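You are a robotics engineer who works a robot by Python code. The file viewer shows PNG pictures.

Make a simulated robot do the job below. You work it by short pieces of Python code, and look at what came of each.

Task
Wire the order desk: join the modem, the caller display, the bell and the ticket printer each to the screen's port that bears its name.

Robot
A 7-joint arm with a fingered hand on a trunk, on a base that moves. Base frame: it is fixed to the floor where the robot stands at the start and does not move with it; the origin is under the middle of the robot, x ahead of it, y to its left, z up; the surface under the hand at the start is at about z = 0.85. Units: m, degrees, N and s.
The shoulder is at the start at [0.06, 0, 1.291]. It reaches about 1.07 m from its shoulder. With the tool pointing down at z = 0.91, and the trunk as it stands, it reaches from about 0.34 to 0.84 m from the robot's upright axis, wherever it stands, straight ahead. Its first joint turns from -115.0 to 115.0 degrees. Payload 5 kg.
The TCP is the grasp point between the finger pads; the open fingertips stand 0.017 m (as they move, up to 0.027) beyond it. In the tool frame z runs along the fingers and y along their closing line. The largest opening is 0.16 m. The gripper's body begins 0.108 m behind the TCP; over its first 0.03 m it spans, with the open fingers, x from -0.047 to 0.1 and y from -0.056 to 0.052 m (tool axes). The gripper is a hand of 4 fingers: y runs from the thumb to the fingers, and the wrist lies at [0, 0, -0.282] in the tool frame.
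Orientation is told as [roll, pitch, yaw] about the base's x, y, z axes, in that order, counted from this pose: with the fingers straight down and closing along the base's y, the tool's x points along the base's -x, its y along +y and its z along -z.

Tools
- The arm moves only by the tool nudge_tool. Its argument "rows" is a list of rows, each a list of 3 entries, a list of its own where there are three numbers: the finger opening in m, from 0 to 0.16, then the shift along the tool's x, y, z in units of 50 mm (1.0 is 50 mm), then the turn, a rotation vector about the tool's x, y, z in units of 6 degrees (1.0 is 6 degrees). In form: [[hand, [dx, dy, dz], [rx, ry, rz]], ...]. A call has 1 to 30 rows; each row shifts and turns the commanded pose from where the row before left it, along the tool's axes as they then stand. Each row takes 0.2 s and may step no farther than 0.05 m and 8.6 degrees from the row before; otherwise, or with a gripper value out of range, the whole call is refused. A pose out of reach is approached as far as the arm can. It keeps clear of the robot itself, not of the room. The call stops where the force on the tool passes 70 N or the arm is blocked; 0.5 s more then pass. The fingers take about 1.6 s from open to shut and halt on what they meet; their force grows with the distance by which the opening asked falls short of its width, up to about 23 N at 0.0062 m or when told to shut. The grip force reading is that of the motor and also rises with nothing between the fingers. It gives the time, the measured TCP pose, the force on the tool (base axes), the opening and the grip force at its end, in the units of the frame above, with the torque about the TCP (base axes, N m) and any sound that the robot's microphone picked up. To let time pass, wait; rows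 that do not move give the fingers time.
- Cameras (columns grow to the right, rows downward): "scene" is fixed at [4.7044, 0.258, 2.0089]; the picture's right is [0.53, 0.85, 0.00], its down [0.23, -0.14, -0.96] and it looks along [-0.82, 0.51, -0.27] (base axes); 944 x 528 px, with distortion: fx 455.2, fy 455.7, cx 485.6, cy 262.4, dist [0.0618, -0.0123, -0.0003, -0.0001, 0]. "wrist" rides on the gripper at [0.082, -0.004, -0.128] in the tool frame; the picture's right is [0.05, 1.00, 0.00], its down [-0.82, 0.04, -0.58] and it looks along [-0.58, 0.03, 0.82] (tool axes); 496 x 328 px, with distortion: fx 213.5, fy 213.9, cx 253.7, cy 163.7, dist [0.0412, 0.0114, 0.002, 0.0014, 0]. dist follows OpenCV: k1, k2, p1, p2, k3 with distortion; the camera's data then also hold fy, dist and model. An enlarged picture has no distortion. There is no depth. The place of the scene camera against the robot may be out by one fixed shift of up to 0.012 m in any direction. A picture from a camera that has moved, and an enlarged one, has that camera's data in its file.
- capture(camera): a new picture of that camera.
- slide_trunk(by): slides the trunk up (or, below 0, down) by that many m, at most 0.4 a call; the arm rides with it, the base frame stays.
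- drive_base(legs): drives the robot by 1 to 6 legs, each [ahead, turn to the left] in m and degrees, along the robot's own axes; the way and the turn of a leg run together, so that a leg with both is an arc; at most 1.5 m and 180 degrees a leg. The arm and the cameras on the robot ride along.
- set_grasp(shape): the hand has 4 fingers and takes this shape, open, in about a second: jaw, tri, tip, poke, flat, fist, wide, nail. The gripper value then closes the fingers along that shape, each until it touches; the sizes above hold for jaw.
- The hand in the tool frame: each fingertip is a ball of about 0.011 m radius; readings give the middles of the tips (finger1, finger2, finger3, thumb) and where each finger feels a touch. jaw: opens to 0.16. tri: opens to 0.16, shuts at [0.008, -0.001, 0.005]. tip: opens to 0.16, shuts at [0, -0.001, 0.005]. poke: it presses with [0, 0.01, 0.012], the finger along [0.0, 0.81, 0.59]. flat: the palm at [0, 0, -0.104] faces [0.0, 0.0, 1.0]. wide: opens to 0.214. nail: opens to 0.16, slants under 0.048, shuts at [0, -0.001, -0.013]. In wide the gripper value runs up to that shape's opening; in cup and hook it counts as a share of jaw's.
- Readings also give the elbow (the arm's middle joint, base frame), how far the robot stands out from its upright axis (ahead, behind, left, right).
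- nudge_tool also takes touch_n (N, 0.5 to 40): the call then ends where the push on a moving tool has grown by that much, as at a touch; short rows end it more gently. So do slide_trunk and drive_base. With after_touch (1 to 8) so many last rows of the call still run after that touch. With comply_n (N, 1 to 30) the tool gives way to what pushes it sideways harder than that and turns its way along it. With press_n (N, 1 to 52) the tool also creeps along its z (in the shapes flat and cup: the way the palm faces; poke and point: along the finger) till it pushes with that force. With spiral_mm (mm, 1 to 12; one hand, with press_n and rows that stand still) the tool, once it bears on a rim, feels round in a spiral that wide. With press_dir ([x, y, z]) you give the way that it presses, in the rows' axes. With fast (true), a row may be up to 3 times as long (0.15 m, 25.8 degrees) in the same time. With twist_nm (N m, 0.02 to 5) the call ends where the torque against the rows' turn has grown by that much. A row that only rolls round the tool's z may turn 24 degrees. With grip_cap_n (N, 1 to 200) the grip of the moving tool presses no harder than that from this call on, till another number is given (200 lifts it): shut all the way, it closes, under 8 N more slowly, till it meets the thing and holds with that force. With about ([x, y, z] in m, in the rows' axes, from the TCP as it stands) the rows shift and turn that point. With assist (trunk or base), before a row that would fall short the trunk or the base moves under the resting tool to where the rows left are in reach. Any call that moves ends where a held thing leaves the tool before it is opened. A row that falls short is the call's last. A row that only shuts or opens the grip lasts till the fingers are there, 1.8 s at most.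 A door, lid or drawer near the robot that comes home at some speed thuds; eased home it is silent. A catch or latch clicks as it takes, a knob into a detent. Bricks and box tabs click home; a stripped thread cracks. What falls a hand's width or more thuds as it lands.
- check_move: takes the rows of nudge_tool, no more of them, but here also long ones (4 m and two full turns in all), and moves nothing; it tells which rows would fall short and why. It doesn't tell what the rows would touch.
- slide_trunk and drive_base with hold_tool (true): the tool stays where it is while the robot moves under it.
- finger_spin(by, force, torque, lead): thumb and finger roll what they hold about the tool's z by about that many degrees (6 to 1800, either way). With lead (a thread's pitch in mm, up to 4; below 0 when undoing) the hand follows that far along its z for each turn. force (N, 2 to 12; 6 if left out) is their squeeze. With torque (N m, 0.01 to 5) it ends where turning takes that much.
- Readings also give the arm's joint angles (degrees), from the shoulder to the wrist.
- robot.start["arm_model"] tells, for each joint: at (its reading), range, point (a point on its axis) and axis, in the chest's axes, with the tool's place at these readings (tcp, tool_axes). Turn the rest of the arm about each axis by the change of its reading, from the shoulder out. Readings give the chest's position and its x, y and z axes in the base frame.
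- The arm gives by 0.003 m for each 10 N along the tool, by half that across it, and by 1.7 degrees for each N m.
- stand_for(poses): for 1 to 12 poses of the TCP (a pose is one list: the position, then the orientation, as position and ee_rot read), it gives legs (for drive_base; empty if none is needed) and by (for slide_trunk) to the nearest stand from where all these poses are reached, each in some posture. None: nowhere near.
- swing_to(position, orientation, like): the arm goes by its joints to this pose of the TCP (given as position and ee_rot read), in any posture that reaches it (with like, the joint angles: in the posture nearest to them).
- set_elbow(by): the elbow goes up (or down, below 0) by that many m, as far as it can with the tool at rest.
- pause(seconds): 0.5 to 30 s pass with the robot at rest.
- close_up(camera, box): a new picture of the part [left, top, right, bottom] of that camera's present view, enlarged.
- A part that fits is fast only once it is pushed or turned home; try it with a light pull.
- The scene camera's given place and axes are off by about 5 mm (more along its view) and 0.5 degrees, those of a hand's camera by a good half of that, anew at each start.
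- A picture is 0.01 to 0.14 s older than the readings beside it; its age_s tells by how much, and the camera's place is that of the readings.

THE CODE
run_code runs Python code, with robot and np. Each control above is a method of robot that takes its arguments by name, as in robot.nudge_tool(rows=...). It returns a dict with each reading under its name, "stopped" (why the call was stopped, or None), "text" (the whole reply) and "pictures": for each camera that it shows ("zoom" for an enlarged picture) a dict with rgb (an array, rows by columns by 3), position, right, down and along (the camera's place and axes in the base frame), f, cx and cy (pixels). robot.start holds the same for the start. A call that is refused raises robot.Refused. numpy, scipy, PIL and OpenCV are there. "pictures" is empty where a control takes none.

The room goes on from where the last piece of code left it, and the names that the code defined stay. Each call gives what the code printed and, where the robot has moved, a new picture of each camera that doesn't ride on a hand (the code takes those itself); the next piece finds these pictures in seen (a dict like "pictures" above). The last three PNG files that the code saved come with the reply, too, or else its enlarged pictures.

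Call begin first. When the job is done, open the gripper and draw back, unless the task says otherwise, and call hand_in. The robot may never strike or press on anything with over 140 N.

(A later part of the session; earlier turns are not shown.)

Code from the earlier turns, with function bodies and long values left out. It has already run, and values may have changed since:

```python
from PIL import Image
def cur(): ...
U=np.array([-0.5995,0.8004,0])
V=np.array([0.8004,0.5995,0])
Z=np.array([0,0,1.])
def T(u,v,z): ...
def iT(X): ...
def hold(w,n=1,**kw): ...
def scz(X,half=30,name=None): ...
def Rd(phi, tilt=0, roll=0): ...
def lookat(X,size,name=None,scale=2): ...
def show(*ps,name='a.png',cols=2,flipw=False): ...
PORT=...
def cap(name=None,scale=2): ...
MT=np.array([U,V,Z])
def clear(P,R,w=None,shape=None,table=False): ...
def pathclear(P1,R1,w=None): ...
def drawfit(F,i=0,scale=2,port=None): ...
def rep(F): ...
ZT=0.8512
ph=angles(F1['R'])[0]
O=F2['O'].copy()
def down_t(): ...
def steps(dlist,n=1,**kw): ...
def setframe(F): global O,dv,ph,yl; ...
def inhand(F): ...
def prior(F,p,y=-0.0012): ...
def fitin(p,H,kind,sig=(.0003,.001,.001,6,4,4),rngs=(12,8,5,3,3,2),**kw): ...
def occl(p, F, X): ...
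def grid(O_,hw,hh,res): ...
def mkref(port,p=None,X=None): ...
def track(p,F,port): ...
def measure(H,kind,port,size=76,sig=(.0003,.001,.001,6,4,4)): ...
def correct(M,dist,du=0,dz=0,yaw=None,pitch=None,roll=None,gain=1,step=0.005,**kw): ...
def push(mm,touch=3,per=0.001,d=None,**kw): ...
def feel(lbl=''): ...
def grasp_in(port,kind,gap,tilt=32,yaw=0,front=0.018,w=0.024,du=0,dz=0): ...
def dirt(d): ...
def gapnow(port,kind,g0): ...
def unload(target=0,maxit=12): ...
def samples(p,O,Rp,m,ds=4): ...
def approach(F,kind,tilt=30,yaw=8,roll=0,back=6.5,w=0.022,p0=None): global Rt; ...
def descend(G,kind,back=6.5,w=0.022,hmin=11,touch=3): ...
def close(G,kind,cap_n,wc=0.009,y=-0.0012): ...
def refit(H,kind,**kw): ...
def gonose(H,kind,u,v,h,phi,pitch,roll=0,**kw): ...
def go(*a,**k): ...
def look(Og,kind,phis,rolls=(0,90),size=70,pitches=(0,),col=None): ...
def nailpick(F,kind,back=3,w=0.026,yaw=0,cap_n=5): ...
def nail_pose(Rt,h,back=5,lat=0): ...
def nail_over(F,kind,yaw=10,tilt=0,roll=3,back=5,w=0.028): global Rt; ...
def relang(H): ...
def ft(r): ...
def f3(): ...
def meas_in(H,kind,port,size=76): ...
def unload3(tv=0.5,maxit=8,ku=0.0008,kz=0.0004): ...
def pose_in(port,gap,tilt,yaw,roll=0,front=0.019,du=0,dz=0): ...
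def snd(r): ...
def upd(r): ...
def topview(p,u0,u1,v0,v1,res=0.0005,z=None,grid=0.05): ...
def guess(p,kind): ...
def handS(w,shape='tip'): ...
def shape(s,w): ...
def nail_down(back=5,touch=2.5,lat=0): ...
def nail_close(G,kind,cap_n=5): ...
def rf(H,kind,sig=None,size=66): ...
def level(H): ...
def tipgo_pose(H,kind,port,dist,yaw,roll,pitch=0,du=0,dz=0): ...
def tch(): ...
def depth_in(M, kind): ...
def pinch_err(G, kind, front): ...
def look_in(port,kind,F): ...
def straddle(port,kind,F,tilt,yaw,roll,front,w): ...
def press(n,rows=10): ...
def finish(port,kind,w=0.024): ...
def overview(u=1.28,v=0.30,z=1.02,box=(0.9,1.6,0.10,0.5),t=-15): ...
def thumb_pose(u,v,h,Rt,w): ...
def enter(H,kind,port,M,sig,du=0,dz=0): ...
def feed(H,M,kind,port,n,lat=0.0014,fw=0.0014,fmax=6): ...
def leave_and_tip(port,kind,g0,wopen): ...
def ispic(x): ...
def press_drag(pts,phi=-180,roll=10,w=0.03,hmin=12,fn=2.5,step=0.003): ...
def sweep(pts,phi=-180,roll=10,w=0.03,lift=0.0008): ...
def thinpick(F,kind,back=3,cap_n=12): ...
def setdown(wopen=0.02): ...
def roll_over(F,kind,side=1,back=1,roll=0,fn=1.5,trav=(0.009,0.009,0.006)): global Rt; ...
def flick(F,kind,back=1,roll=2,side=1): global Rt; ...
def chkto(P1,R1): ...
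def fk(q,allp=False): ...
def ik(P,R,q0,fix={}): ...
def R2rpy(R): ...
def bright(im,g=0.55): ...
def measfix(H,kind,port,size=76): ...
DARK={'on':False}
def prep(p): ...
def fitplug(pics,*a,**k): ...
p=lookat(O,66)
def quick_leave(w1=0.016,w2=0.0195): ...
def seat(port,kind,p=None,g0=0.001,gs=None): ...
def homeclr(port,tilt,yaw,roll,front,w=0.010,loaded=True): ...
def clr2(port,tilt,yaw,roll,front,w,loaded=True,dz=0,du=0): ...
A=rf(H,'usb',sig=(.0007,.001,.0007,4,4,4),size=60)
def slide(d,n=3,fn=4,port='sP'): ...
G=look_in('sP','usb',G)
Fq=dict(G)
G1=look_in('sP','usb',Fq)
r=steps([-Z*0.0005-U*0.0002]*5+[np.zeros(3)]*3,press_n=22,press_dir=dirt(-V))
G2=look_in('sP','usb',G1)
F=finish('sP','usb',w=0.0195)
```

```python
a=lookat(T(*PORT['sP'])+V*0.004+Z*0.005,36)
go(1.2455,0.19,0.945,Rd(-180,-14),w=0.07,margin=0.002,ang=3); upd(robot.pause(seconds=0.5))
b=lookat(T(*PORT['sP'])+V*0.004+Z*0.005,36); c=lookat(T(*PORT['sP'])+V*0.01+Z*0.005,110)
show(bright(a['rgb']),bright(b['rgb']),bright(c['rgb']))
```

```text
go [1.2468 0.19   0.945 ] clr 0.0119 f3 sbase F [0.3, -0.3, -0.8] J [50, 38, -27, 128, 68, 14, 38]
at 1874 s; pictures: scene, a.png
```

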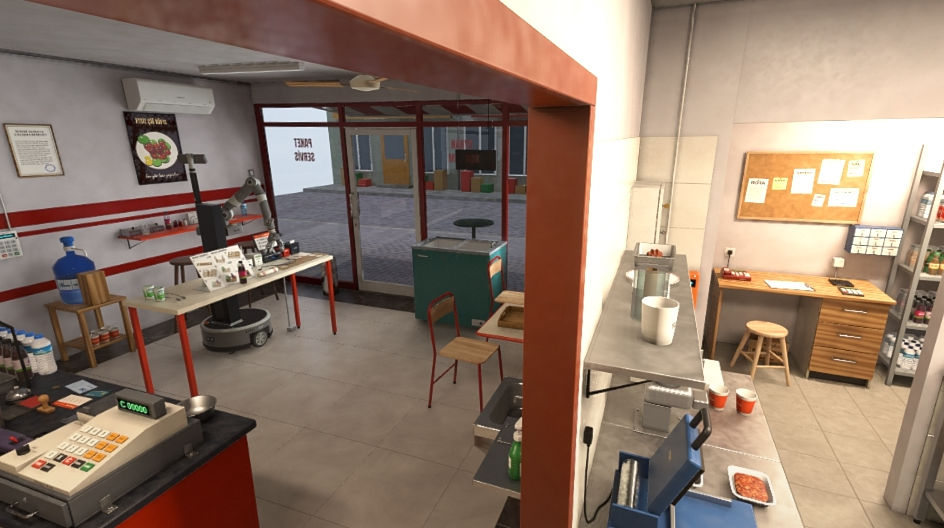

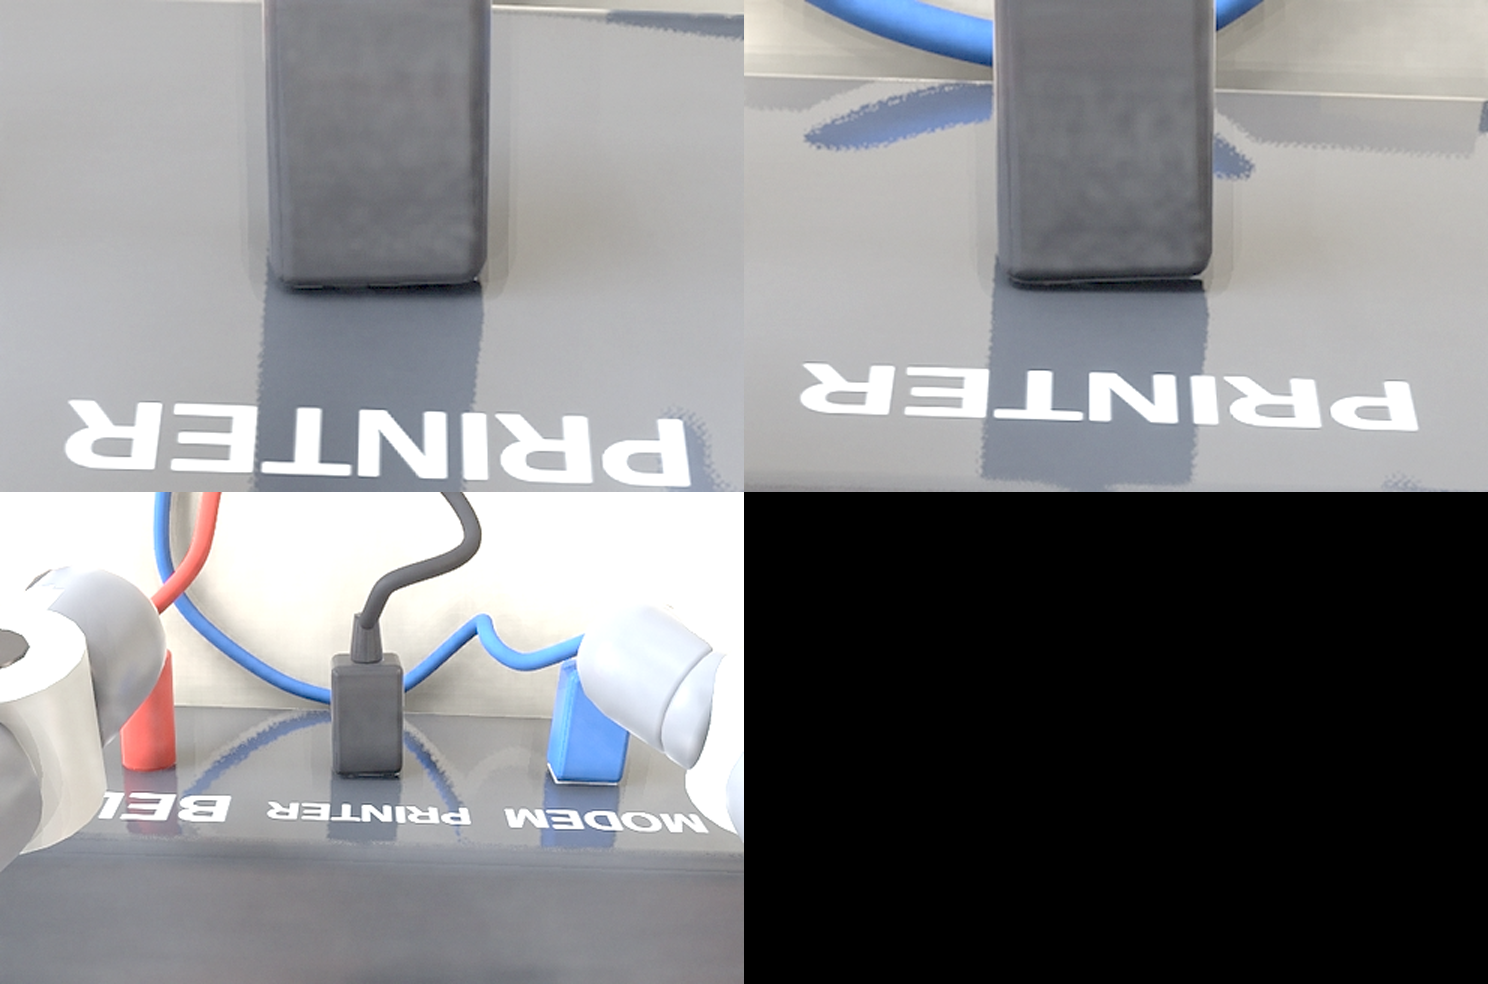

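```python
DARK['on']=False
go(1.2455,0.25,0.99,Rd(-180,0),w=0.05,margin=0.003)
go(1.0,0.29,1.0,Rd(-135,0),margin=0.004)
shape('nail',0.03)
go(0.93,0.28,0.99,Rd(-90,0),margin=0.004); upd(robot.pause(seconds=0.5)); a=cap()
Image.fromarray(topview(a,0.8,1.15,0.15,0.5,res=0.0005)).save('t.png')
go(0.925,0.275,0.925,margin=0.004)
F=look(T(0.92,0.27,ZT+0.006),'usb',(-90,-80,-100),rolls=(0,),col='black',size=80)
show(drawfit(F),cap())
```

```text
go [1.2468 0.2492 0.9885] clr 0.0218 f3 sbase F [0.3, 0.3, 0.1] J [44, 48, -44, 107, 32, 53, 54]  
go [0.998  0.292  1.0002] clr 0.0781 f3 caller F [0.5, -0.9, -1.0] J [80, 46, -32, 97, 18, 54, -6]  
nail 0.0298
go [0.9321 0.2789 0.9928] clr 0.0831 thumb caller F [0.1, -0.1, 0.5] J [96, 45, -21, 96, 8, 51, -49]  
go [0.9266 0.2744 0.9239] clr 0.0324 f1 wrap F [0.0, 0.3, -0.3] J [98, 52, -18, 95, 12, 44, -49]  
O [0.936  0.2758 0.8552] phi,pitch(down+),roll [-82.5  -1.8  -0.3] score 0.86 sd [0.27 0.05 0.62] [0.9 1.2 0.2]
at 1886 s; pictures: scene, t.png, a.png
```

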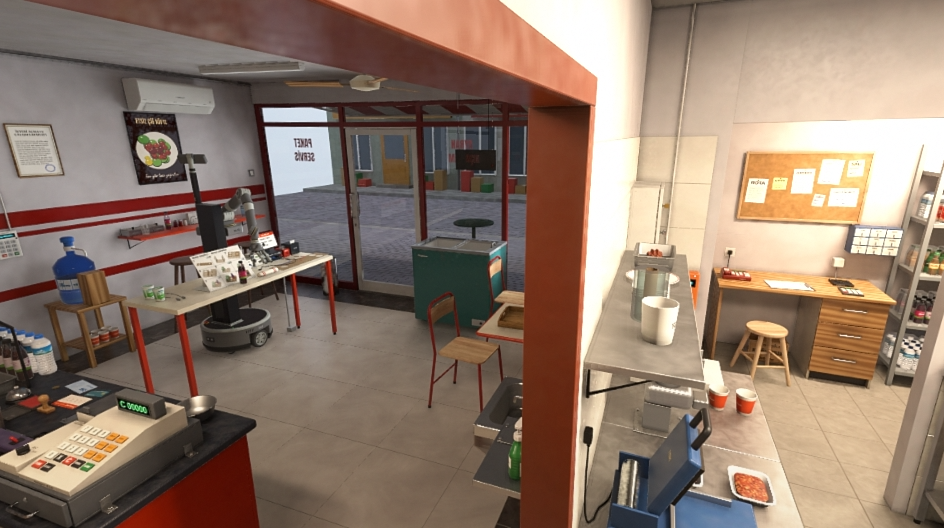

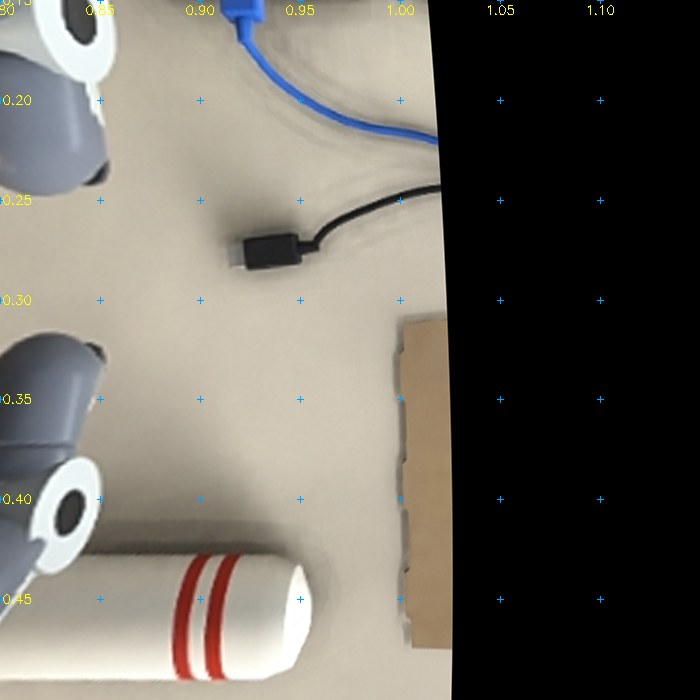

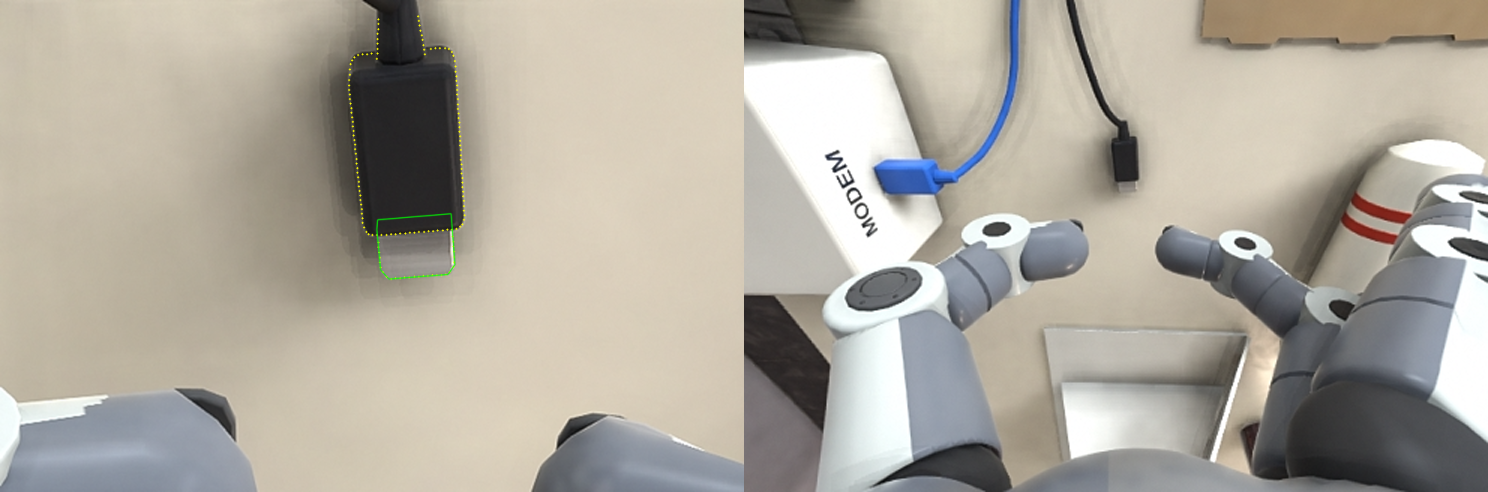

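```python
setframe(F); Rt=Rd(ph+12,7,7); print([(float(c[0]),c[1],c[2]) for c in clear(nail_pose(Rt,12,8.5),Rt,0.028,'nail')[:4]])
G=nail_over(F,'usb',yaw=12,tilt=7,roll=7,back=8.5,w=0.026)
r=nail_down(8.5)
upd(robot.pause(seconds=0.5)); p=lookat(O,66); A=fitplug([p],O,G['R'],'usb',sig=(.002,.002,.001,4,4,6)); rep(A); print(np.round(inhand(A)[0]*1000,1),relang(inhand(A)))
show(drawfit(G),drawfit(A),cap())
```

```text
[(-0.0078, 'thumb', 'plug_modem'), (0.0071, 'f3', 'wrap'), (0.0533, 'f1', 'wrap'), (0.058, 'cam', 'caller')]
go [0.9416 0.2785 0.8784] clr 0.0055 thumb plug_modem F [-0.7, 0.0, -0.3] J [102, 52, -9, 103, 16, 18, -59]  
O [0.936  0.2762 0.8552] phi,pitch(down+),roll [-82.8  -1.1   0.5] score 0.81 sd [0.45 0.42 0.55] [0.5 0.4 0.1]
Traceback (most recent call last):
  File "code260", line 3, in <module>
    r=nail_down(8.5)
  File "code124", line 2, in nail_down
    go(*iT(nail_pose(Rt,20,back,lat)),Rt,margin=0.001,step=0.008)
    ~~^^^^^^^^^^^^^^^^^^^^^^^^^^^^^^^^^^^^^^^^^^^^^^^^^^^^^^^^^^^
  File "code82", line 4, in go
    r=_go(*a,**k)
  File "code33", line 60, in go
    if c[0]<margin: raise Exception('too close %s'%(c,))
                    ^^^^^^^^^^^^^^^^^^^^^^^^^^^^^^^^^^^^
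Exception: too close (np.float64(-0.0075), 'thumb', 'plug_modem')
at 1888 s; pictures: scene, 2173_zoom.png
```

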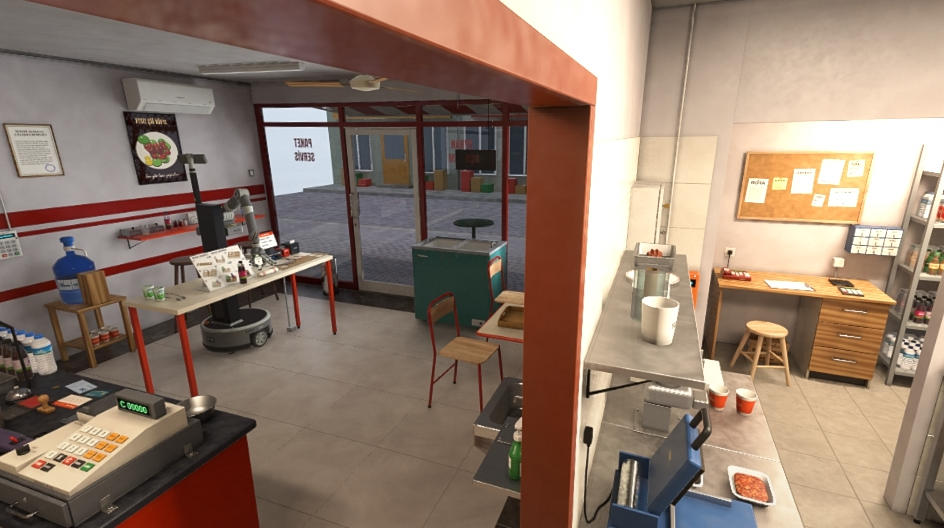

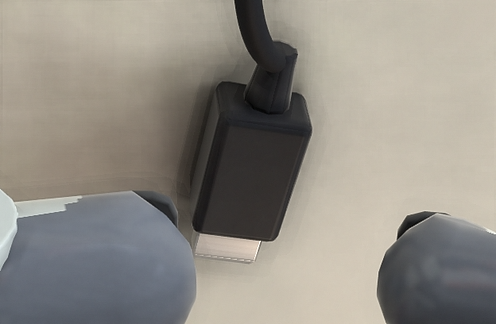

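```python
go(0.93,0.285,0.97,Rd(-83,0,0),margin=0.003,ang=4)
shape('tip',0.03)
G=approach(G,'usb',tilt=0,yaw=0,roll=3,back=1,w=0.024)
r=descend(G,'usb',back=1,w=0.024,hmin=12.5,touch=2.0)
if r['stopped']: steps([Z*0.0005]*2)
r=hold(0.002,6,grip_cap_n=5); print(ft(r),tch())
d=-U*0.042-V*0.004; print(pathclear(cur()[0]+d,cur()[1]))
r=steps([d/14]*14,touch_n=4); print(r['stopped'],tch(),r['contact_force'])
hold(0.018,3); hold(0.024,3); steps([Z*0.007]*7)
F=look(O+d,'usb',(-83,),rolls=(0,),col='black',size=70)
show(drawfit(F),cap())
```

```text
go [0.9294 0.2827 0.9715] clr 0.0133 thumb plug_modem F [0.7, 0.7, 0.1] J [98, 47, -18, 95, 7, 48, -54]  
tip 0.029
go [0.9352 0.2768 0.8988] clr 0.0147 f3 wrap F [0.2, 0.4, 0.9] J [101, 53, -14, 97, 15, 36, -55]  
O [0.9357 0.2768 0.8556] phi,pitch(down+),roll [-82.6  -1.2   0.4] score 0.78 sd [0.45 0.42 0.51] [0.5 0.4 0.1]
go [0.9387 0.2763 0.8778] clr 0.0057 f3 wrap F [-0.5, 0.2, 0.1] J [102, 55, -12, 97, 16, 33, -55]  
stopped in row 10: t [-0.6, -0.1, 2.0] [None, None, None, [-0.001, -0.0279, 0.019]] [-23.1  13.9   2.1] [22.8 14.9  1.7]
w 0.0112 g 4.4 f1 [29.8, 102.8, 0.1] f2 [0.4, 15.3, 6.5] f3 [-29.9, 101.3, 2.7] th [0.3, -18.5, 4.2] [None, [0, 7, 9], None, [0, -8, 8]]
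(np.float64(0.0187), 'thumb', 'plug_modem')
None [None, [-1, 7, 10], None, [0, -9, 8]] [0.3, 0.5, 0.6]
O [0.8951 0.2727 0.857 ] phi,pitch(down+),roll [-82.4  -0.9   1.8] score 0.76 sd [0.24 0.05 0.56] [0.5 0.8 0.1]
at 1911 s; pictures: scene, a.png
```

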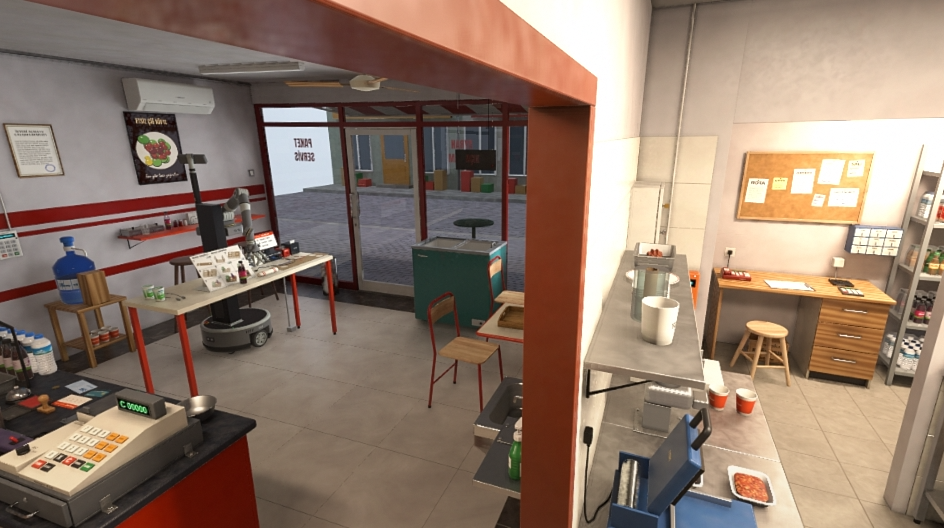

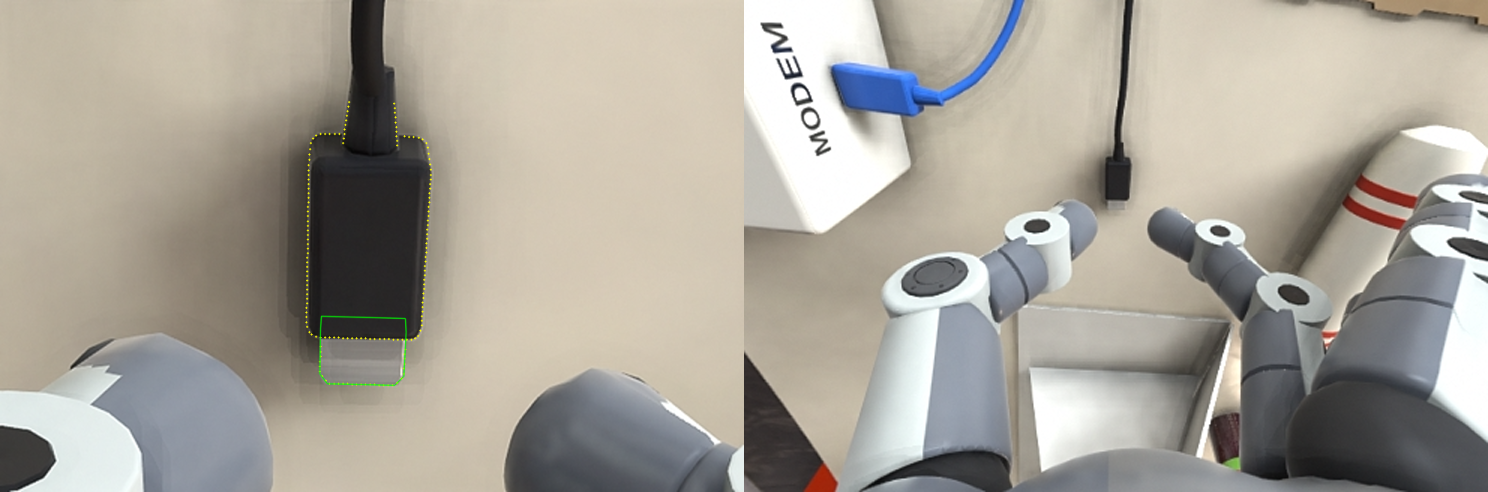

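```python
go(0.90,0.28,0.97,margin=0.003); shape('nail',0.03)
setframe(F); Rt=Rd(ph+12,9,6.5); print([(float(c[0]),c[1],c[2]) for c in clear(nail_pose(Rt,12,8.5),Rt,0.028,'nail')[:4]])
G=nail_over(F,'usb',yaw=12,tilt=9,roll=6.5,back=8.5,w=0.027)
r=nail_down(8.5)
upd(robot.pause(seconds=0.5)); p=lookat(O,66); A=fitplug([p],O,G['R'],'usb',sig=(.002,.002,.001,4,4,6)); rep(A); print(np.round(inhand(A)[0]*1000,1),relang(inhand(A)))
show(drawfit(G),drawfit(A),cap())
```

```text
go [0.8997 0.2808 0.9685] clr 0.0422 f3 wrap F [-0.3, 0.2, -0.1] J [99, 47, -21, 96, 15, 46, -63]  
nail 0.0307
[(0.0103, 'f3', 'wrap'), (0.0219, 'thumb', 'modem'), (0.0308, 'f1', 'wrap'), (0.0559, 'cam', 'caller')]
go [0.903  0.2727 0.8832] clr 0.0142 f3 wrap F [-0.2, -0.5, 0.1] J [101, 53, -14, 102, 22, 19, -67]  
O [0.8951 0.2727 0.8559] phi,pitch(down+),roll [-82.7  -1.5   0.1] score 0.76 sd [0.45 0.42 0.52] [0.5 0.4 0.1]
go [0.9022 0.2771 0.8571] clr 0.0101 f3 wrap F [0.8, 0.0, 0.2] J [102, 56, -13, 101, 23, 17, -67]  
stopped in row 10: t [0.9015 0.2738 0.8519] [-0.1, 0.7, 2.3] [None, None, None, [0.0089, -0.0267, -0.0031]] [-24.8  11.4   3.1] [23.  14.9 13.1]
O [0.8949 0.2729 0.8561] phi,pitch(down+),roll [-83.1  -1.9  -0.2] score 0.74 sd [0.25 0.1  0.3 ] [0.5 0.5 0.2]
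[-7.1 -2.9 -3. ] [12.3  7.4  6.9]
at 1922 s; pictures: scene, a.png
```

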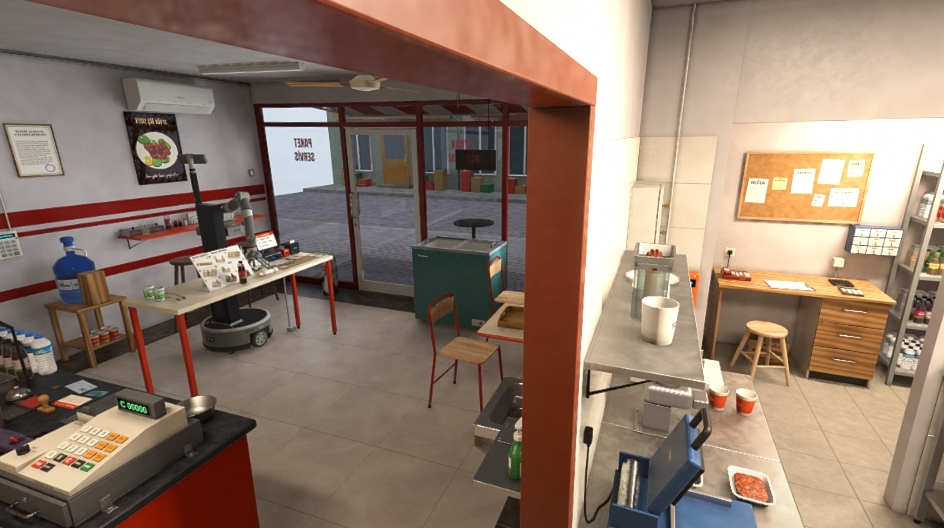

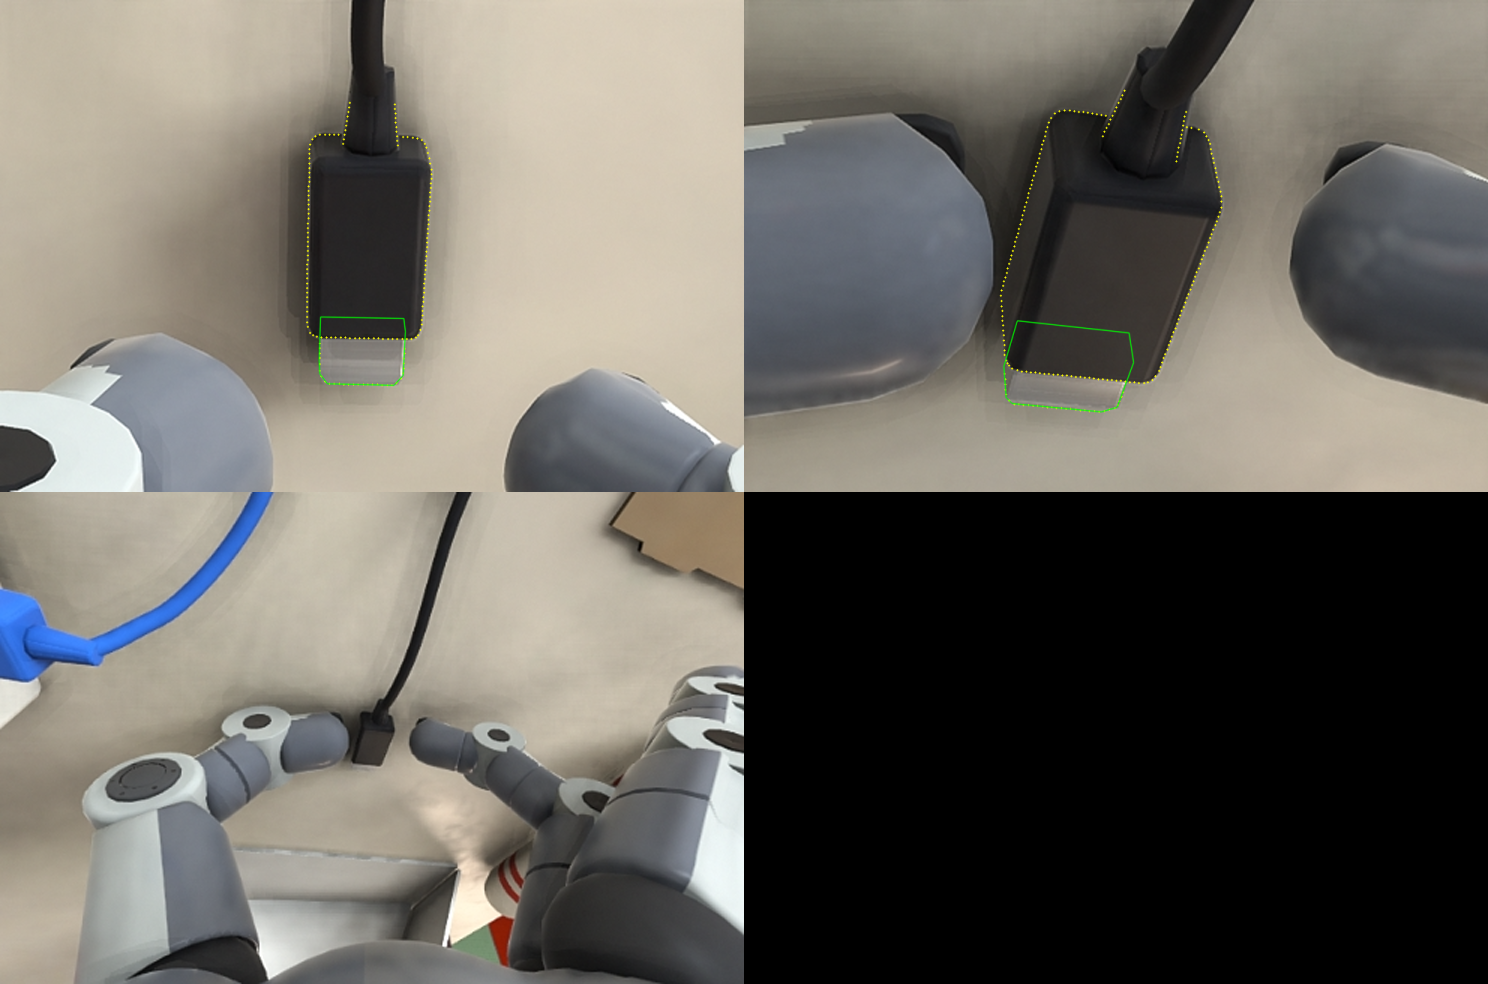

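```python
A=nail_close(G,'usb'); H=inhand(A)
r=steps([Z*0.002]*10); print(ft(r),tch(),r['contact_force'])
r=hold(0,5,grip_cap_n=8); print(ft(r),tch())
r=steps([Z*0.003]*6)
A=rf(H,'usb'); H=inhand(A); im0=drawfit(A)
go(0.97,0.30,0.98,step=0.006,margin=0.003)
go(1.12,0.37,1.04,Rd(-110,5,5),step=0.007,ang=2,margin=0.003); a=cap(); print(tch())
go(1.30,0.42,1.04,Rd(-150,3,5),step=0.007,ang=2,margin=0.003); b=cap(); print(tch())
show(im0,a,b,scz(T(1.3,0.3,0.92),22))
```

```text
w 0.0119 g 4.6 f1 [29.5, 102.8, -0.5] f2 [-0.3, 15.2, -12.7] f3 [-30.0, 99.4, 2.7] th [0.1, -19.7, -14.3] [[0.0323, 0.1027, 0.0095], [0.0001, 0.0073, -0.0106], None, [-0.0026, -0.0124, -0.0066]] [-0.7, 0.9, 3.0] [-18.8  10.6   5.5] [15.3 13.2 12.2] [0.903  0.2742 0.8501]
O [0.8968 0.2723 0.8566] phi,pitch(down+),roll [-78.5   0.7   0.5] score 0.77 sd [0.32 0.14 0.37] [0.5 0.4 0.2]
[-5.6 -2.7 -5.5] [8.  9.8 6.2]
w 0.0114 g 4.8 f1 [30.6, 99.3, 1.8] f2 [-0.3, 15.2, -12.7] f3 [-30.0, 99.4, 2.7] th [0.1, -19.7, -14.3] [None, [0, 8, -10], None, [-2, -10, -10]] [1.0, -0.4, -0.4]
w 0.0106 g 8.2 f1 [29.9, 94.1, 4.1] f2 [-0.3, 15.2, -12.7] f3 [-29.6, 94.6, 5.0] th [0.1, -19.7, -14.3] [None, [1, 7, -10], None, [-2, -9, -10]]
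inhand [-5.9 -2.6 -4.8] [7.4 8.4 5.1] 0.86 w 0.0106 g 8.5
go [0.9701 0.2997 0.9806] clr 0.0278 thumb modem F [-0.1, -0.3, -0.8] J [87, 42, -22, 104, 16, 31, -59]  
go [1.1201 0.3705 1.041 ] clr 0.087 f3 wrap F [-1.0, -0.3, -0.2] J [64, 50, -39, 86, 13, 61, -14]  
[None, [1, 7, -11], None, [-2, -10, -10]]
go [1.3004 0.4199 1.0371] clr 0.1693 f3 wrap F [0.3, -1.0, -0.3] J [53, 66, -48, 59, 16, 84, 34]  
[None, [1, 7, -10], None, [-2, -10, -10]]
at 1947 s; pictures: scene, a.png
```

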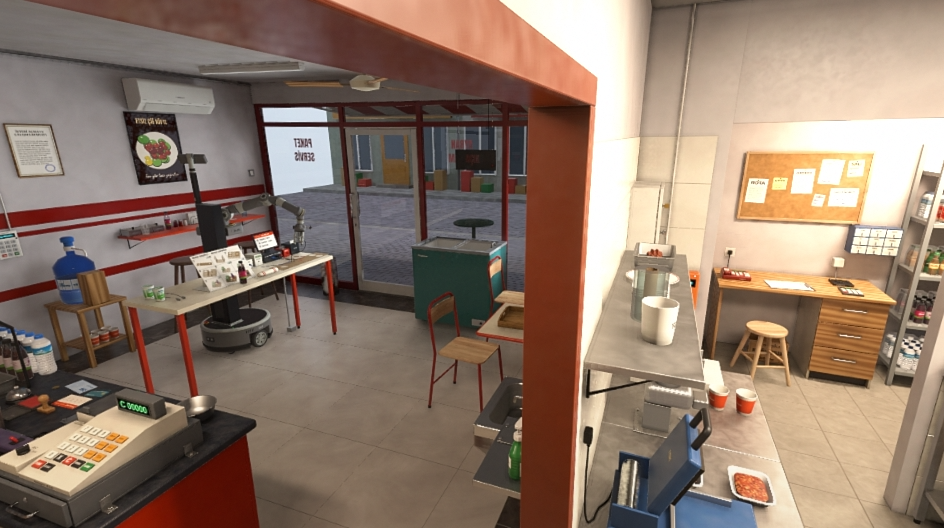

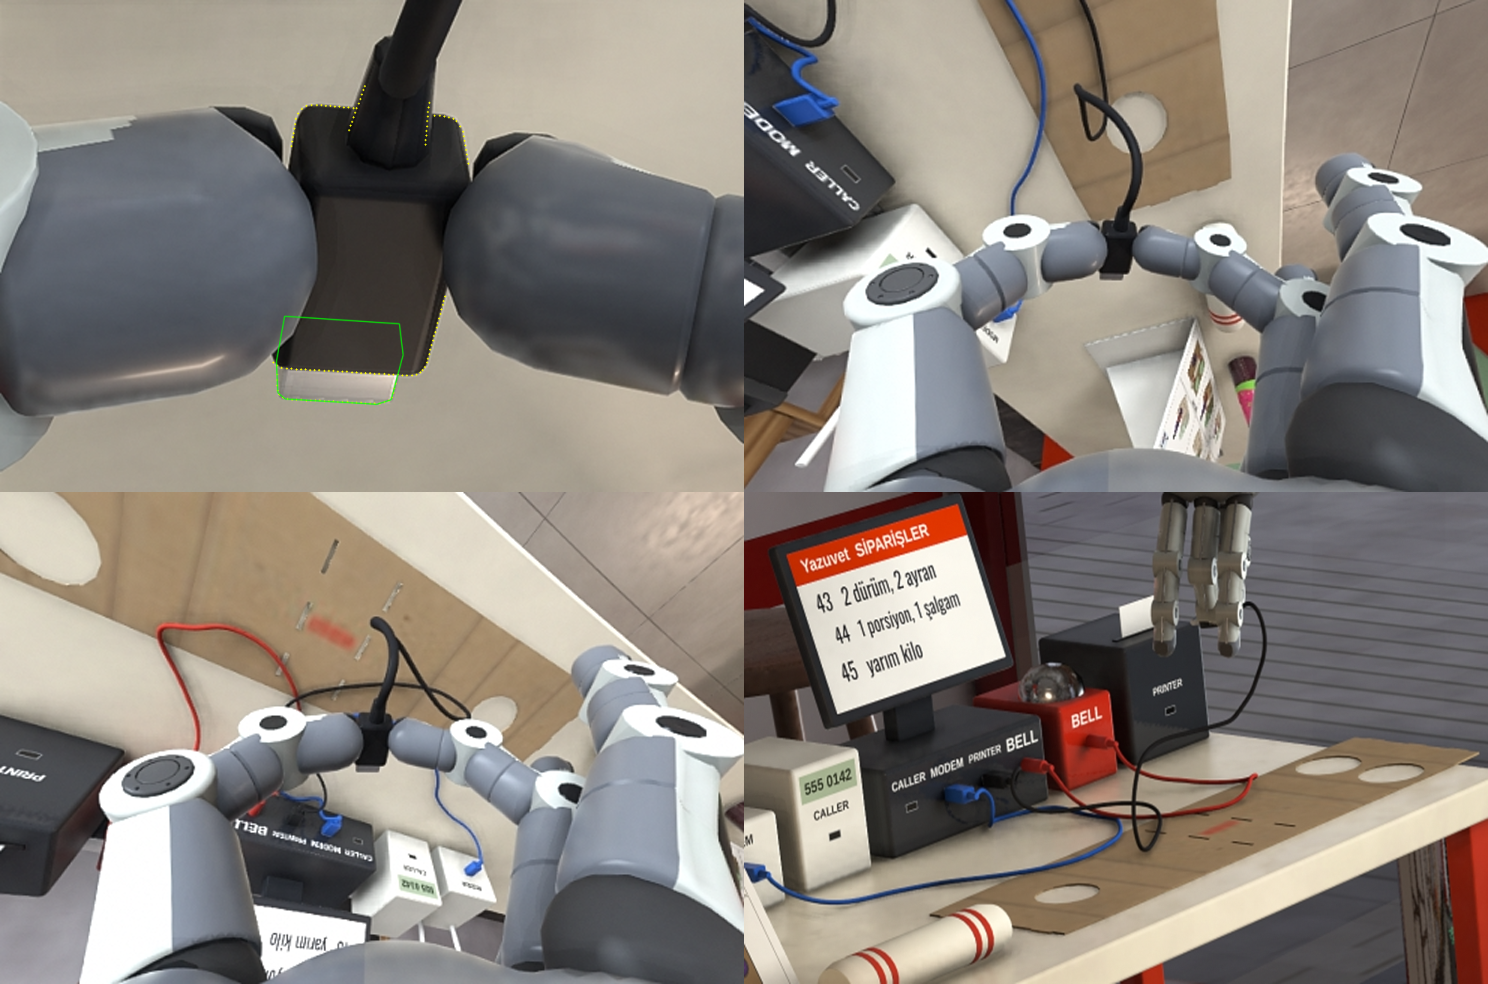

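```python
go(1.42,0.40,1.0,Rd(-165,3,5),step=0.007,ang=2,margin=0.003); print(tch())
go(1.51,0.33,0.95,Rd(-169,5,5),step=0.006,ang=2,margin=0.003); a=cap(); print(tch())
go(1.515,0.25,0.91,Rd(-169,8,6),step=0.005,ang=2,margin=0.003); print(tch())
A=rf(H,'usb'); H=inhand(A)
show(drawfit(A),a,cap(),scz(T(1.35,0.3,0.9),20))
for yaw in(2,4,5):
    Pq,Rq=tipgo_pose(H,'usb','printer',-0.006,yaw,1,0,du=0.0005); print(yaw,[(float(c[0]),c[1],c[2]) for c in clear(Pq,Rq,table=True)[:4]])
```

```text
go [1.4204 0.4004 1.001 ] clr 0.2283 thumb printer F [-0.1, -0.6, -0.3] J [48, 75, -50, 47, 18, 91, 57]  
[None, [1, 7, -11], None, [-2, -11, -10]]
go [1.511  0.3299 0.9513] clr 0.1431 f3 plug_bell F [-0.2, 0.3, -0.4] J [39, 78, -49, 49, 20, 90, 69]  
[None, [1, 7, -10], None, [-2, -10, -10]]
go [1.5149 0.2501 0.9095] clr 0.0582 f3 plug_bell F [1.0, 0.1, 0.0] J [29, 76, -49, 65, 26, 82, 69]  
[None, [2, 6, -10], None, [-2, -10, -9]]
inhand [-6.2 -2.5 -4.1] [5.2 7.1 1. ] 0.96 w 0.0104 g 8.0
2 [(-0.0092, 'f3', 'bell'), (0.0008, 'thumb', 'printer'), (0.0124, 'f2', 'printer'), (0.0205, 'f1', 'table')]
4 [(-0.0057, 'f3', 'bell'), (-0.0009, 'thumb', 'printer'), (0.013, 'f2', 'printer'), (0.0205, 'f1', 'table')]
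5 [(-0.0041, 'f3', 'printer'), (-0.0018, 'thumb', 'printer'), (0.0133, 'f2', 'printer'), (0.0205, 'f1', 'table')]
at 1960 s; pictures: scene, a.png
```

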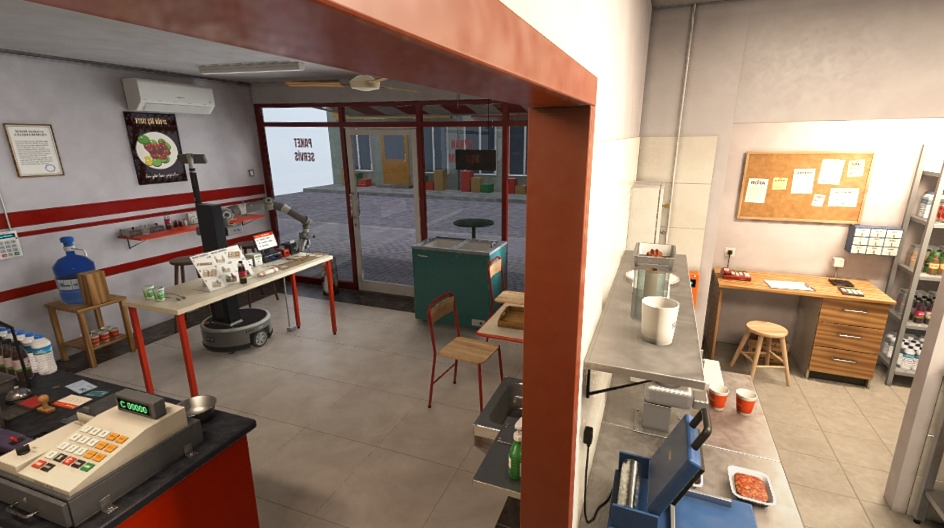

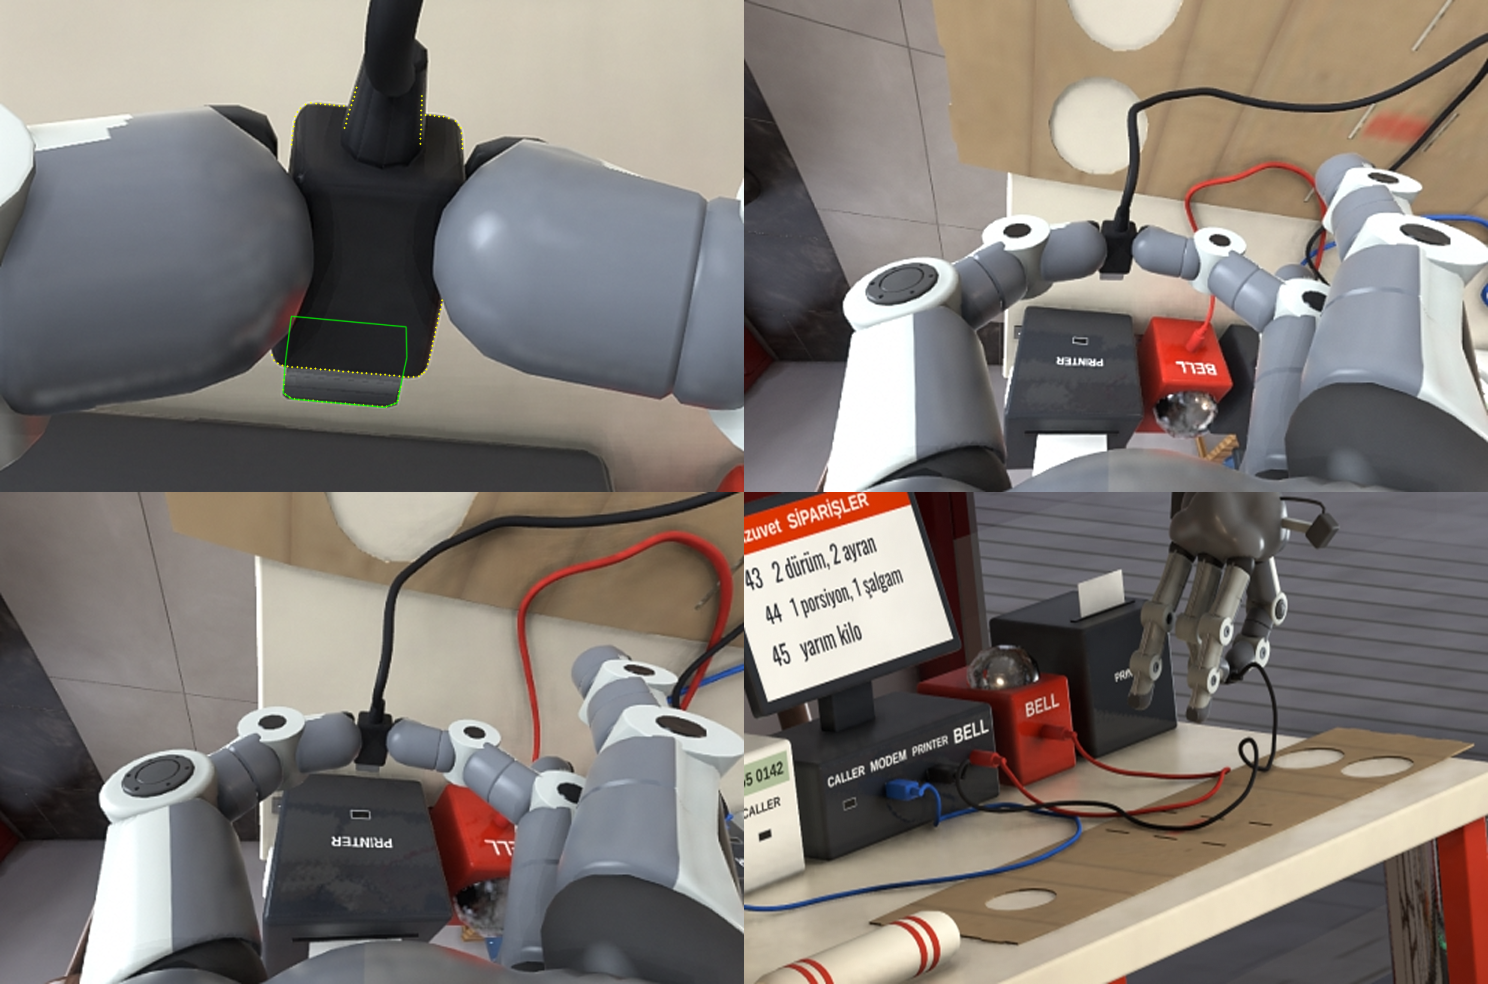

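```python
Pq,Rq=tipgo_pose(H,'usb','printer',0.012,6.5,2,dz=-0.001)
print([(float(c[0]),c[1],c[2]) for c in clear(Pq,Rq)[:3]])
go(*iT(Pq),Rq,step=0.006,ang=2,margin=-0.001,touch_n=4)
M=measfix(H,'usb','printer',80); im1=M['im']
correct(M,0.002,dz=-0.0014,touch_n=3,step=0.002); M=measfix(H,'usb','printer'); print(tch(),f3())
show(bright(im1),bright(M['im']),bright(lookat(M['tip'],36)['rgb']))
```

```text
[(0.0015, 'f3', 'plug_bell'), (0.0142, 'thumb', 'printer'), (0.0317, 'f2', 'printer')]
go [1.5045 0.1848 0.8836] clr 0.0015 f3 plug_bell F [0.2, -1.1, -0.4] J [23, 71, -46, 82, 35, 70, 66]  
port [1.5024 0.1467 0.8912] 0.93 | tip-port du,dv,dz mm [ 1.01 10.89 -2.06] | plug [-173.8   -0.3    2.2] 0.61 F [-0.4  0.1 -0.1] w 0.0103
port [1.5026 0.1467 0.8914] 0.95 | tip-port du,dv,dz mm [-0.31  1.79 -1.48] | plug [-173.8   -0.2    2.3] 0.29 F [ 0.1  0.3 -0.1] w 0.0094
[None, [1, 7, -8], None, [-3, -10, -9]] f3 uvz [1.4042 0.1656 0.8893] tool [-29.6  94.6   5. ] touch [None, [0.0006, 0.0071, -0.0085], None, [-0.003, -0.0103, -0.0086]]
at 1966 s; pictures: scene, a.png
```

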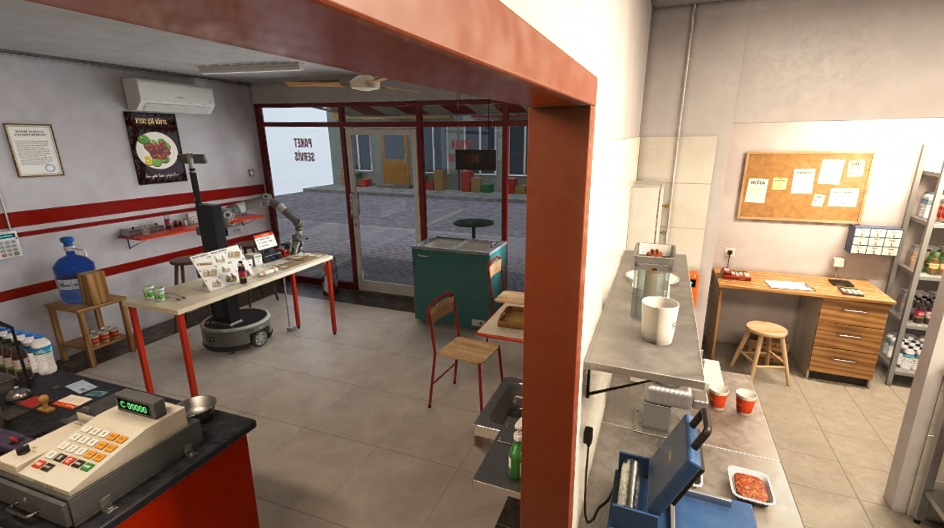

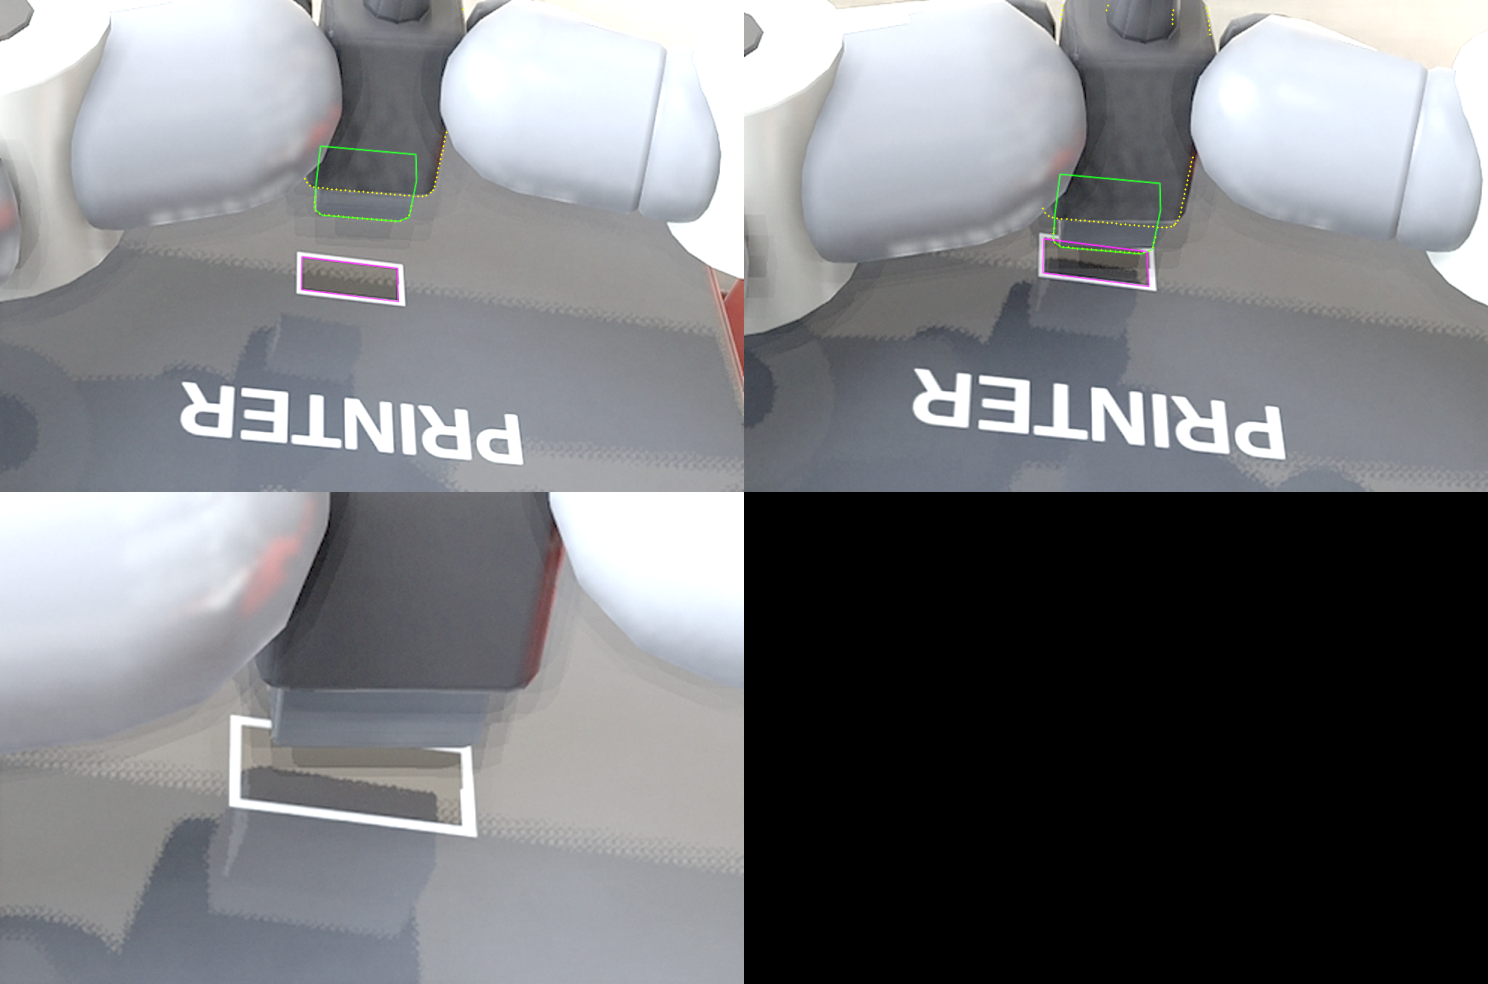

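```python
DARK.update(on=True,port='printer')
M=measure(H,'usb','printer',size=90,sig=(.0005,.0005,.0005,3,3,5)); Hn=inhand(M); print(np.round(Hn[0]*1000,1),relang(Hn))
show(bright(M['im']),prep(M['pics'][0]))
```

```text
port [1.5026 0.1467 0.8914] 0.94 | tip-port du,dv,dz mm [-0.91  1.73 -2.5 ] | plug [-173.3    0.7   -3.1] 0.73 F [-0.1 -0.2 -0. ] w 0.0093
[-6.2 -2.2 -3.5] [4.8 8.5 6.3]
at 1966 s; pictures: scene, a.png
```

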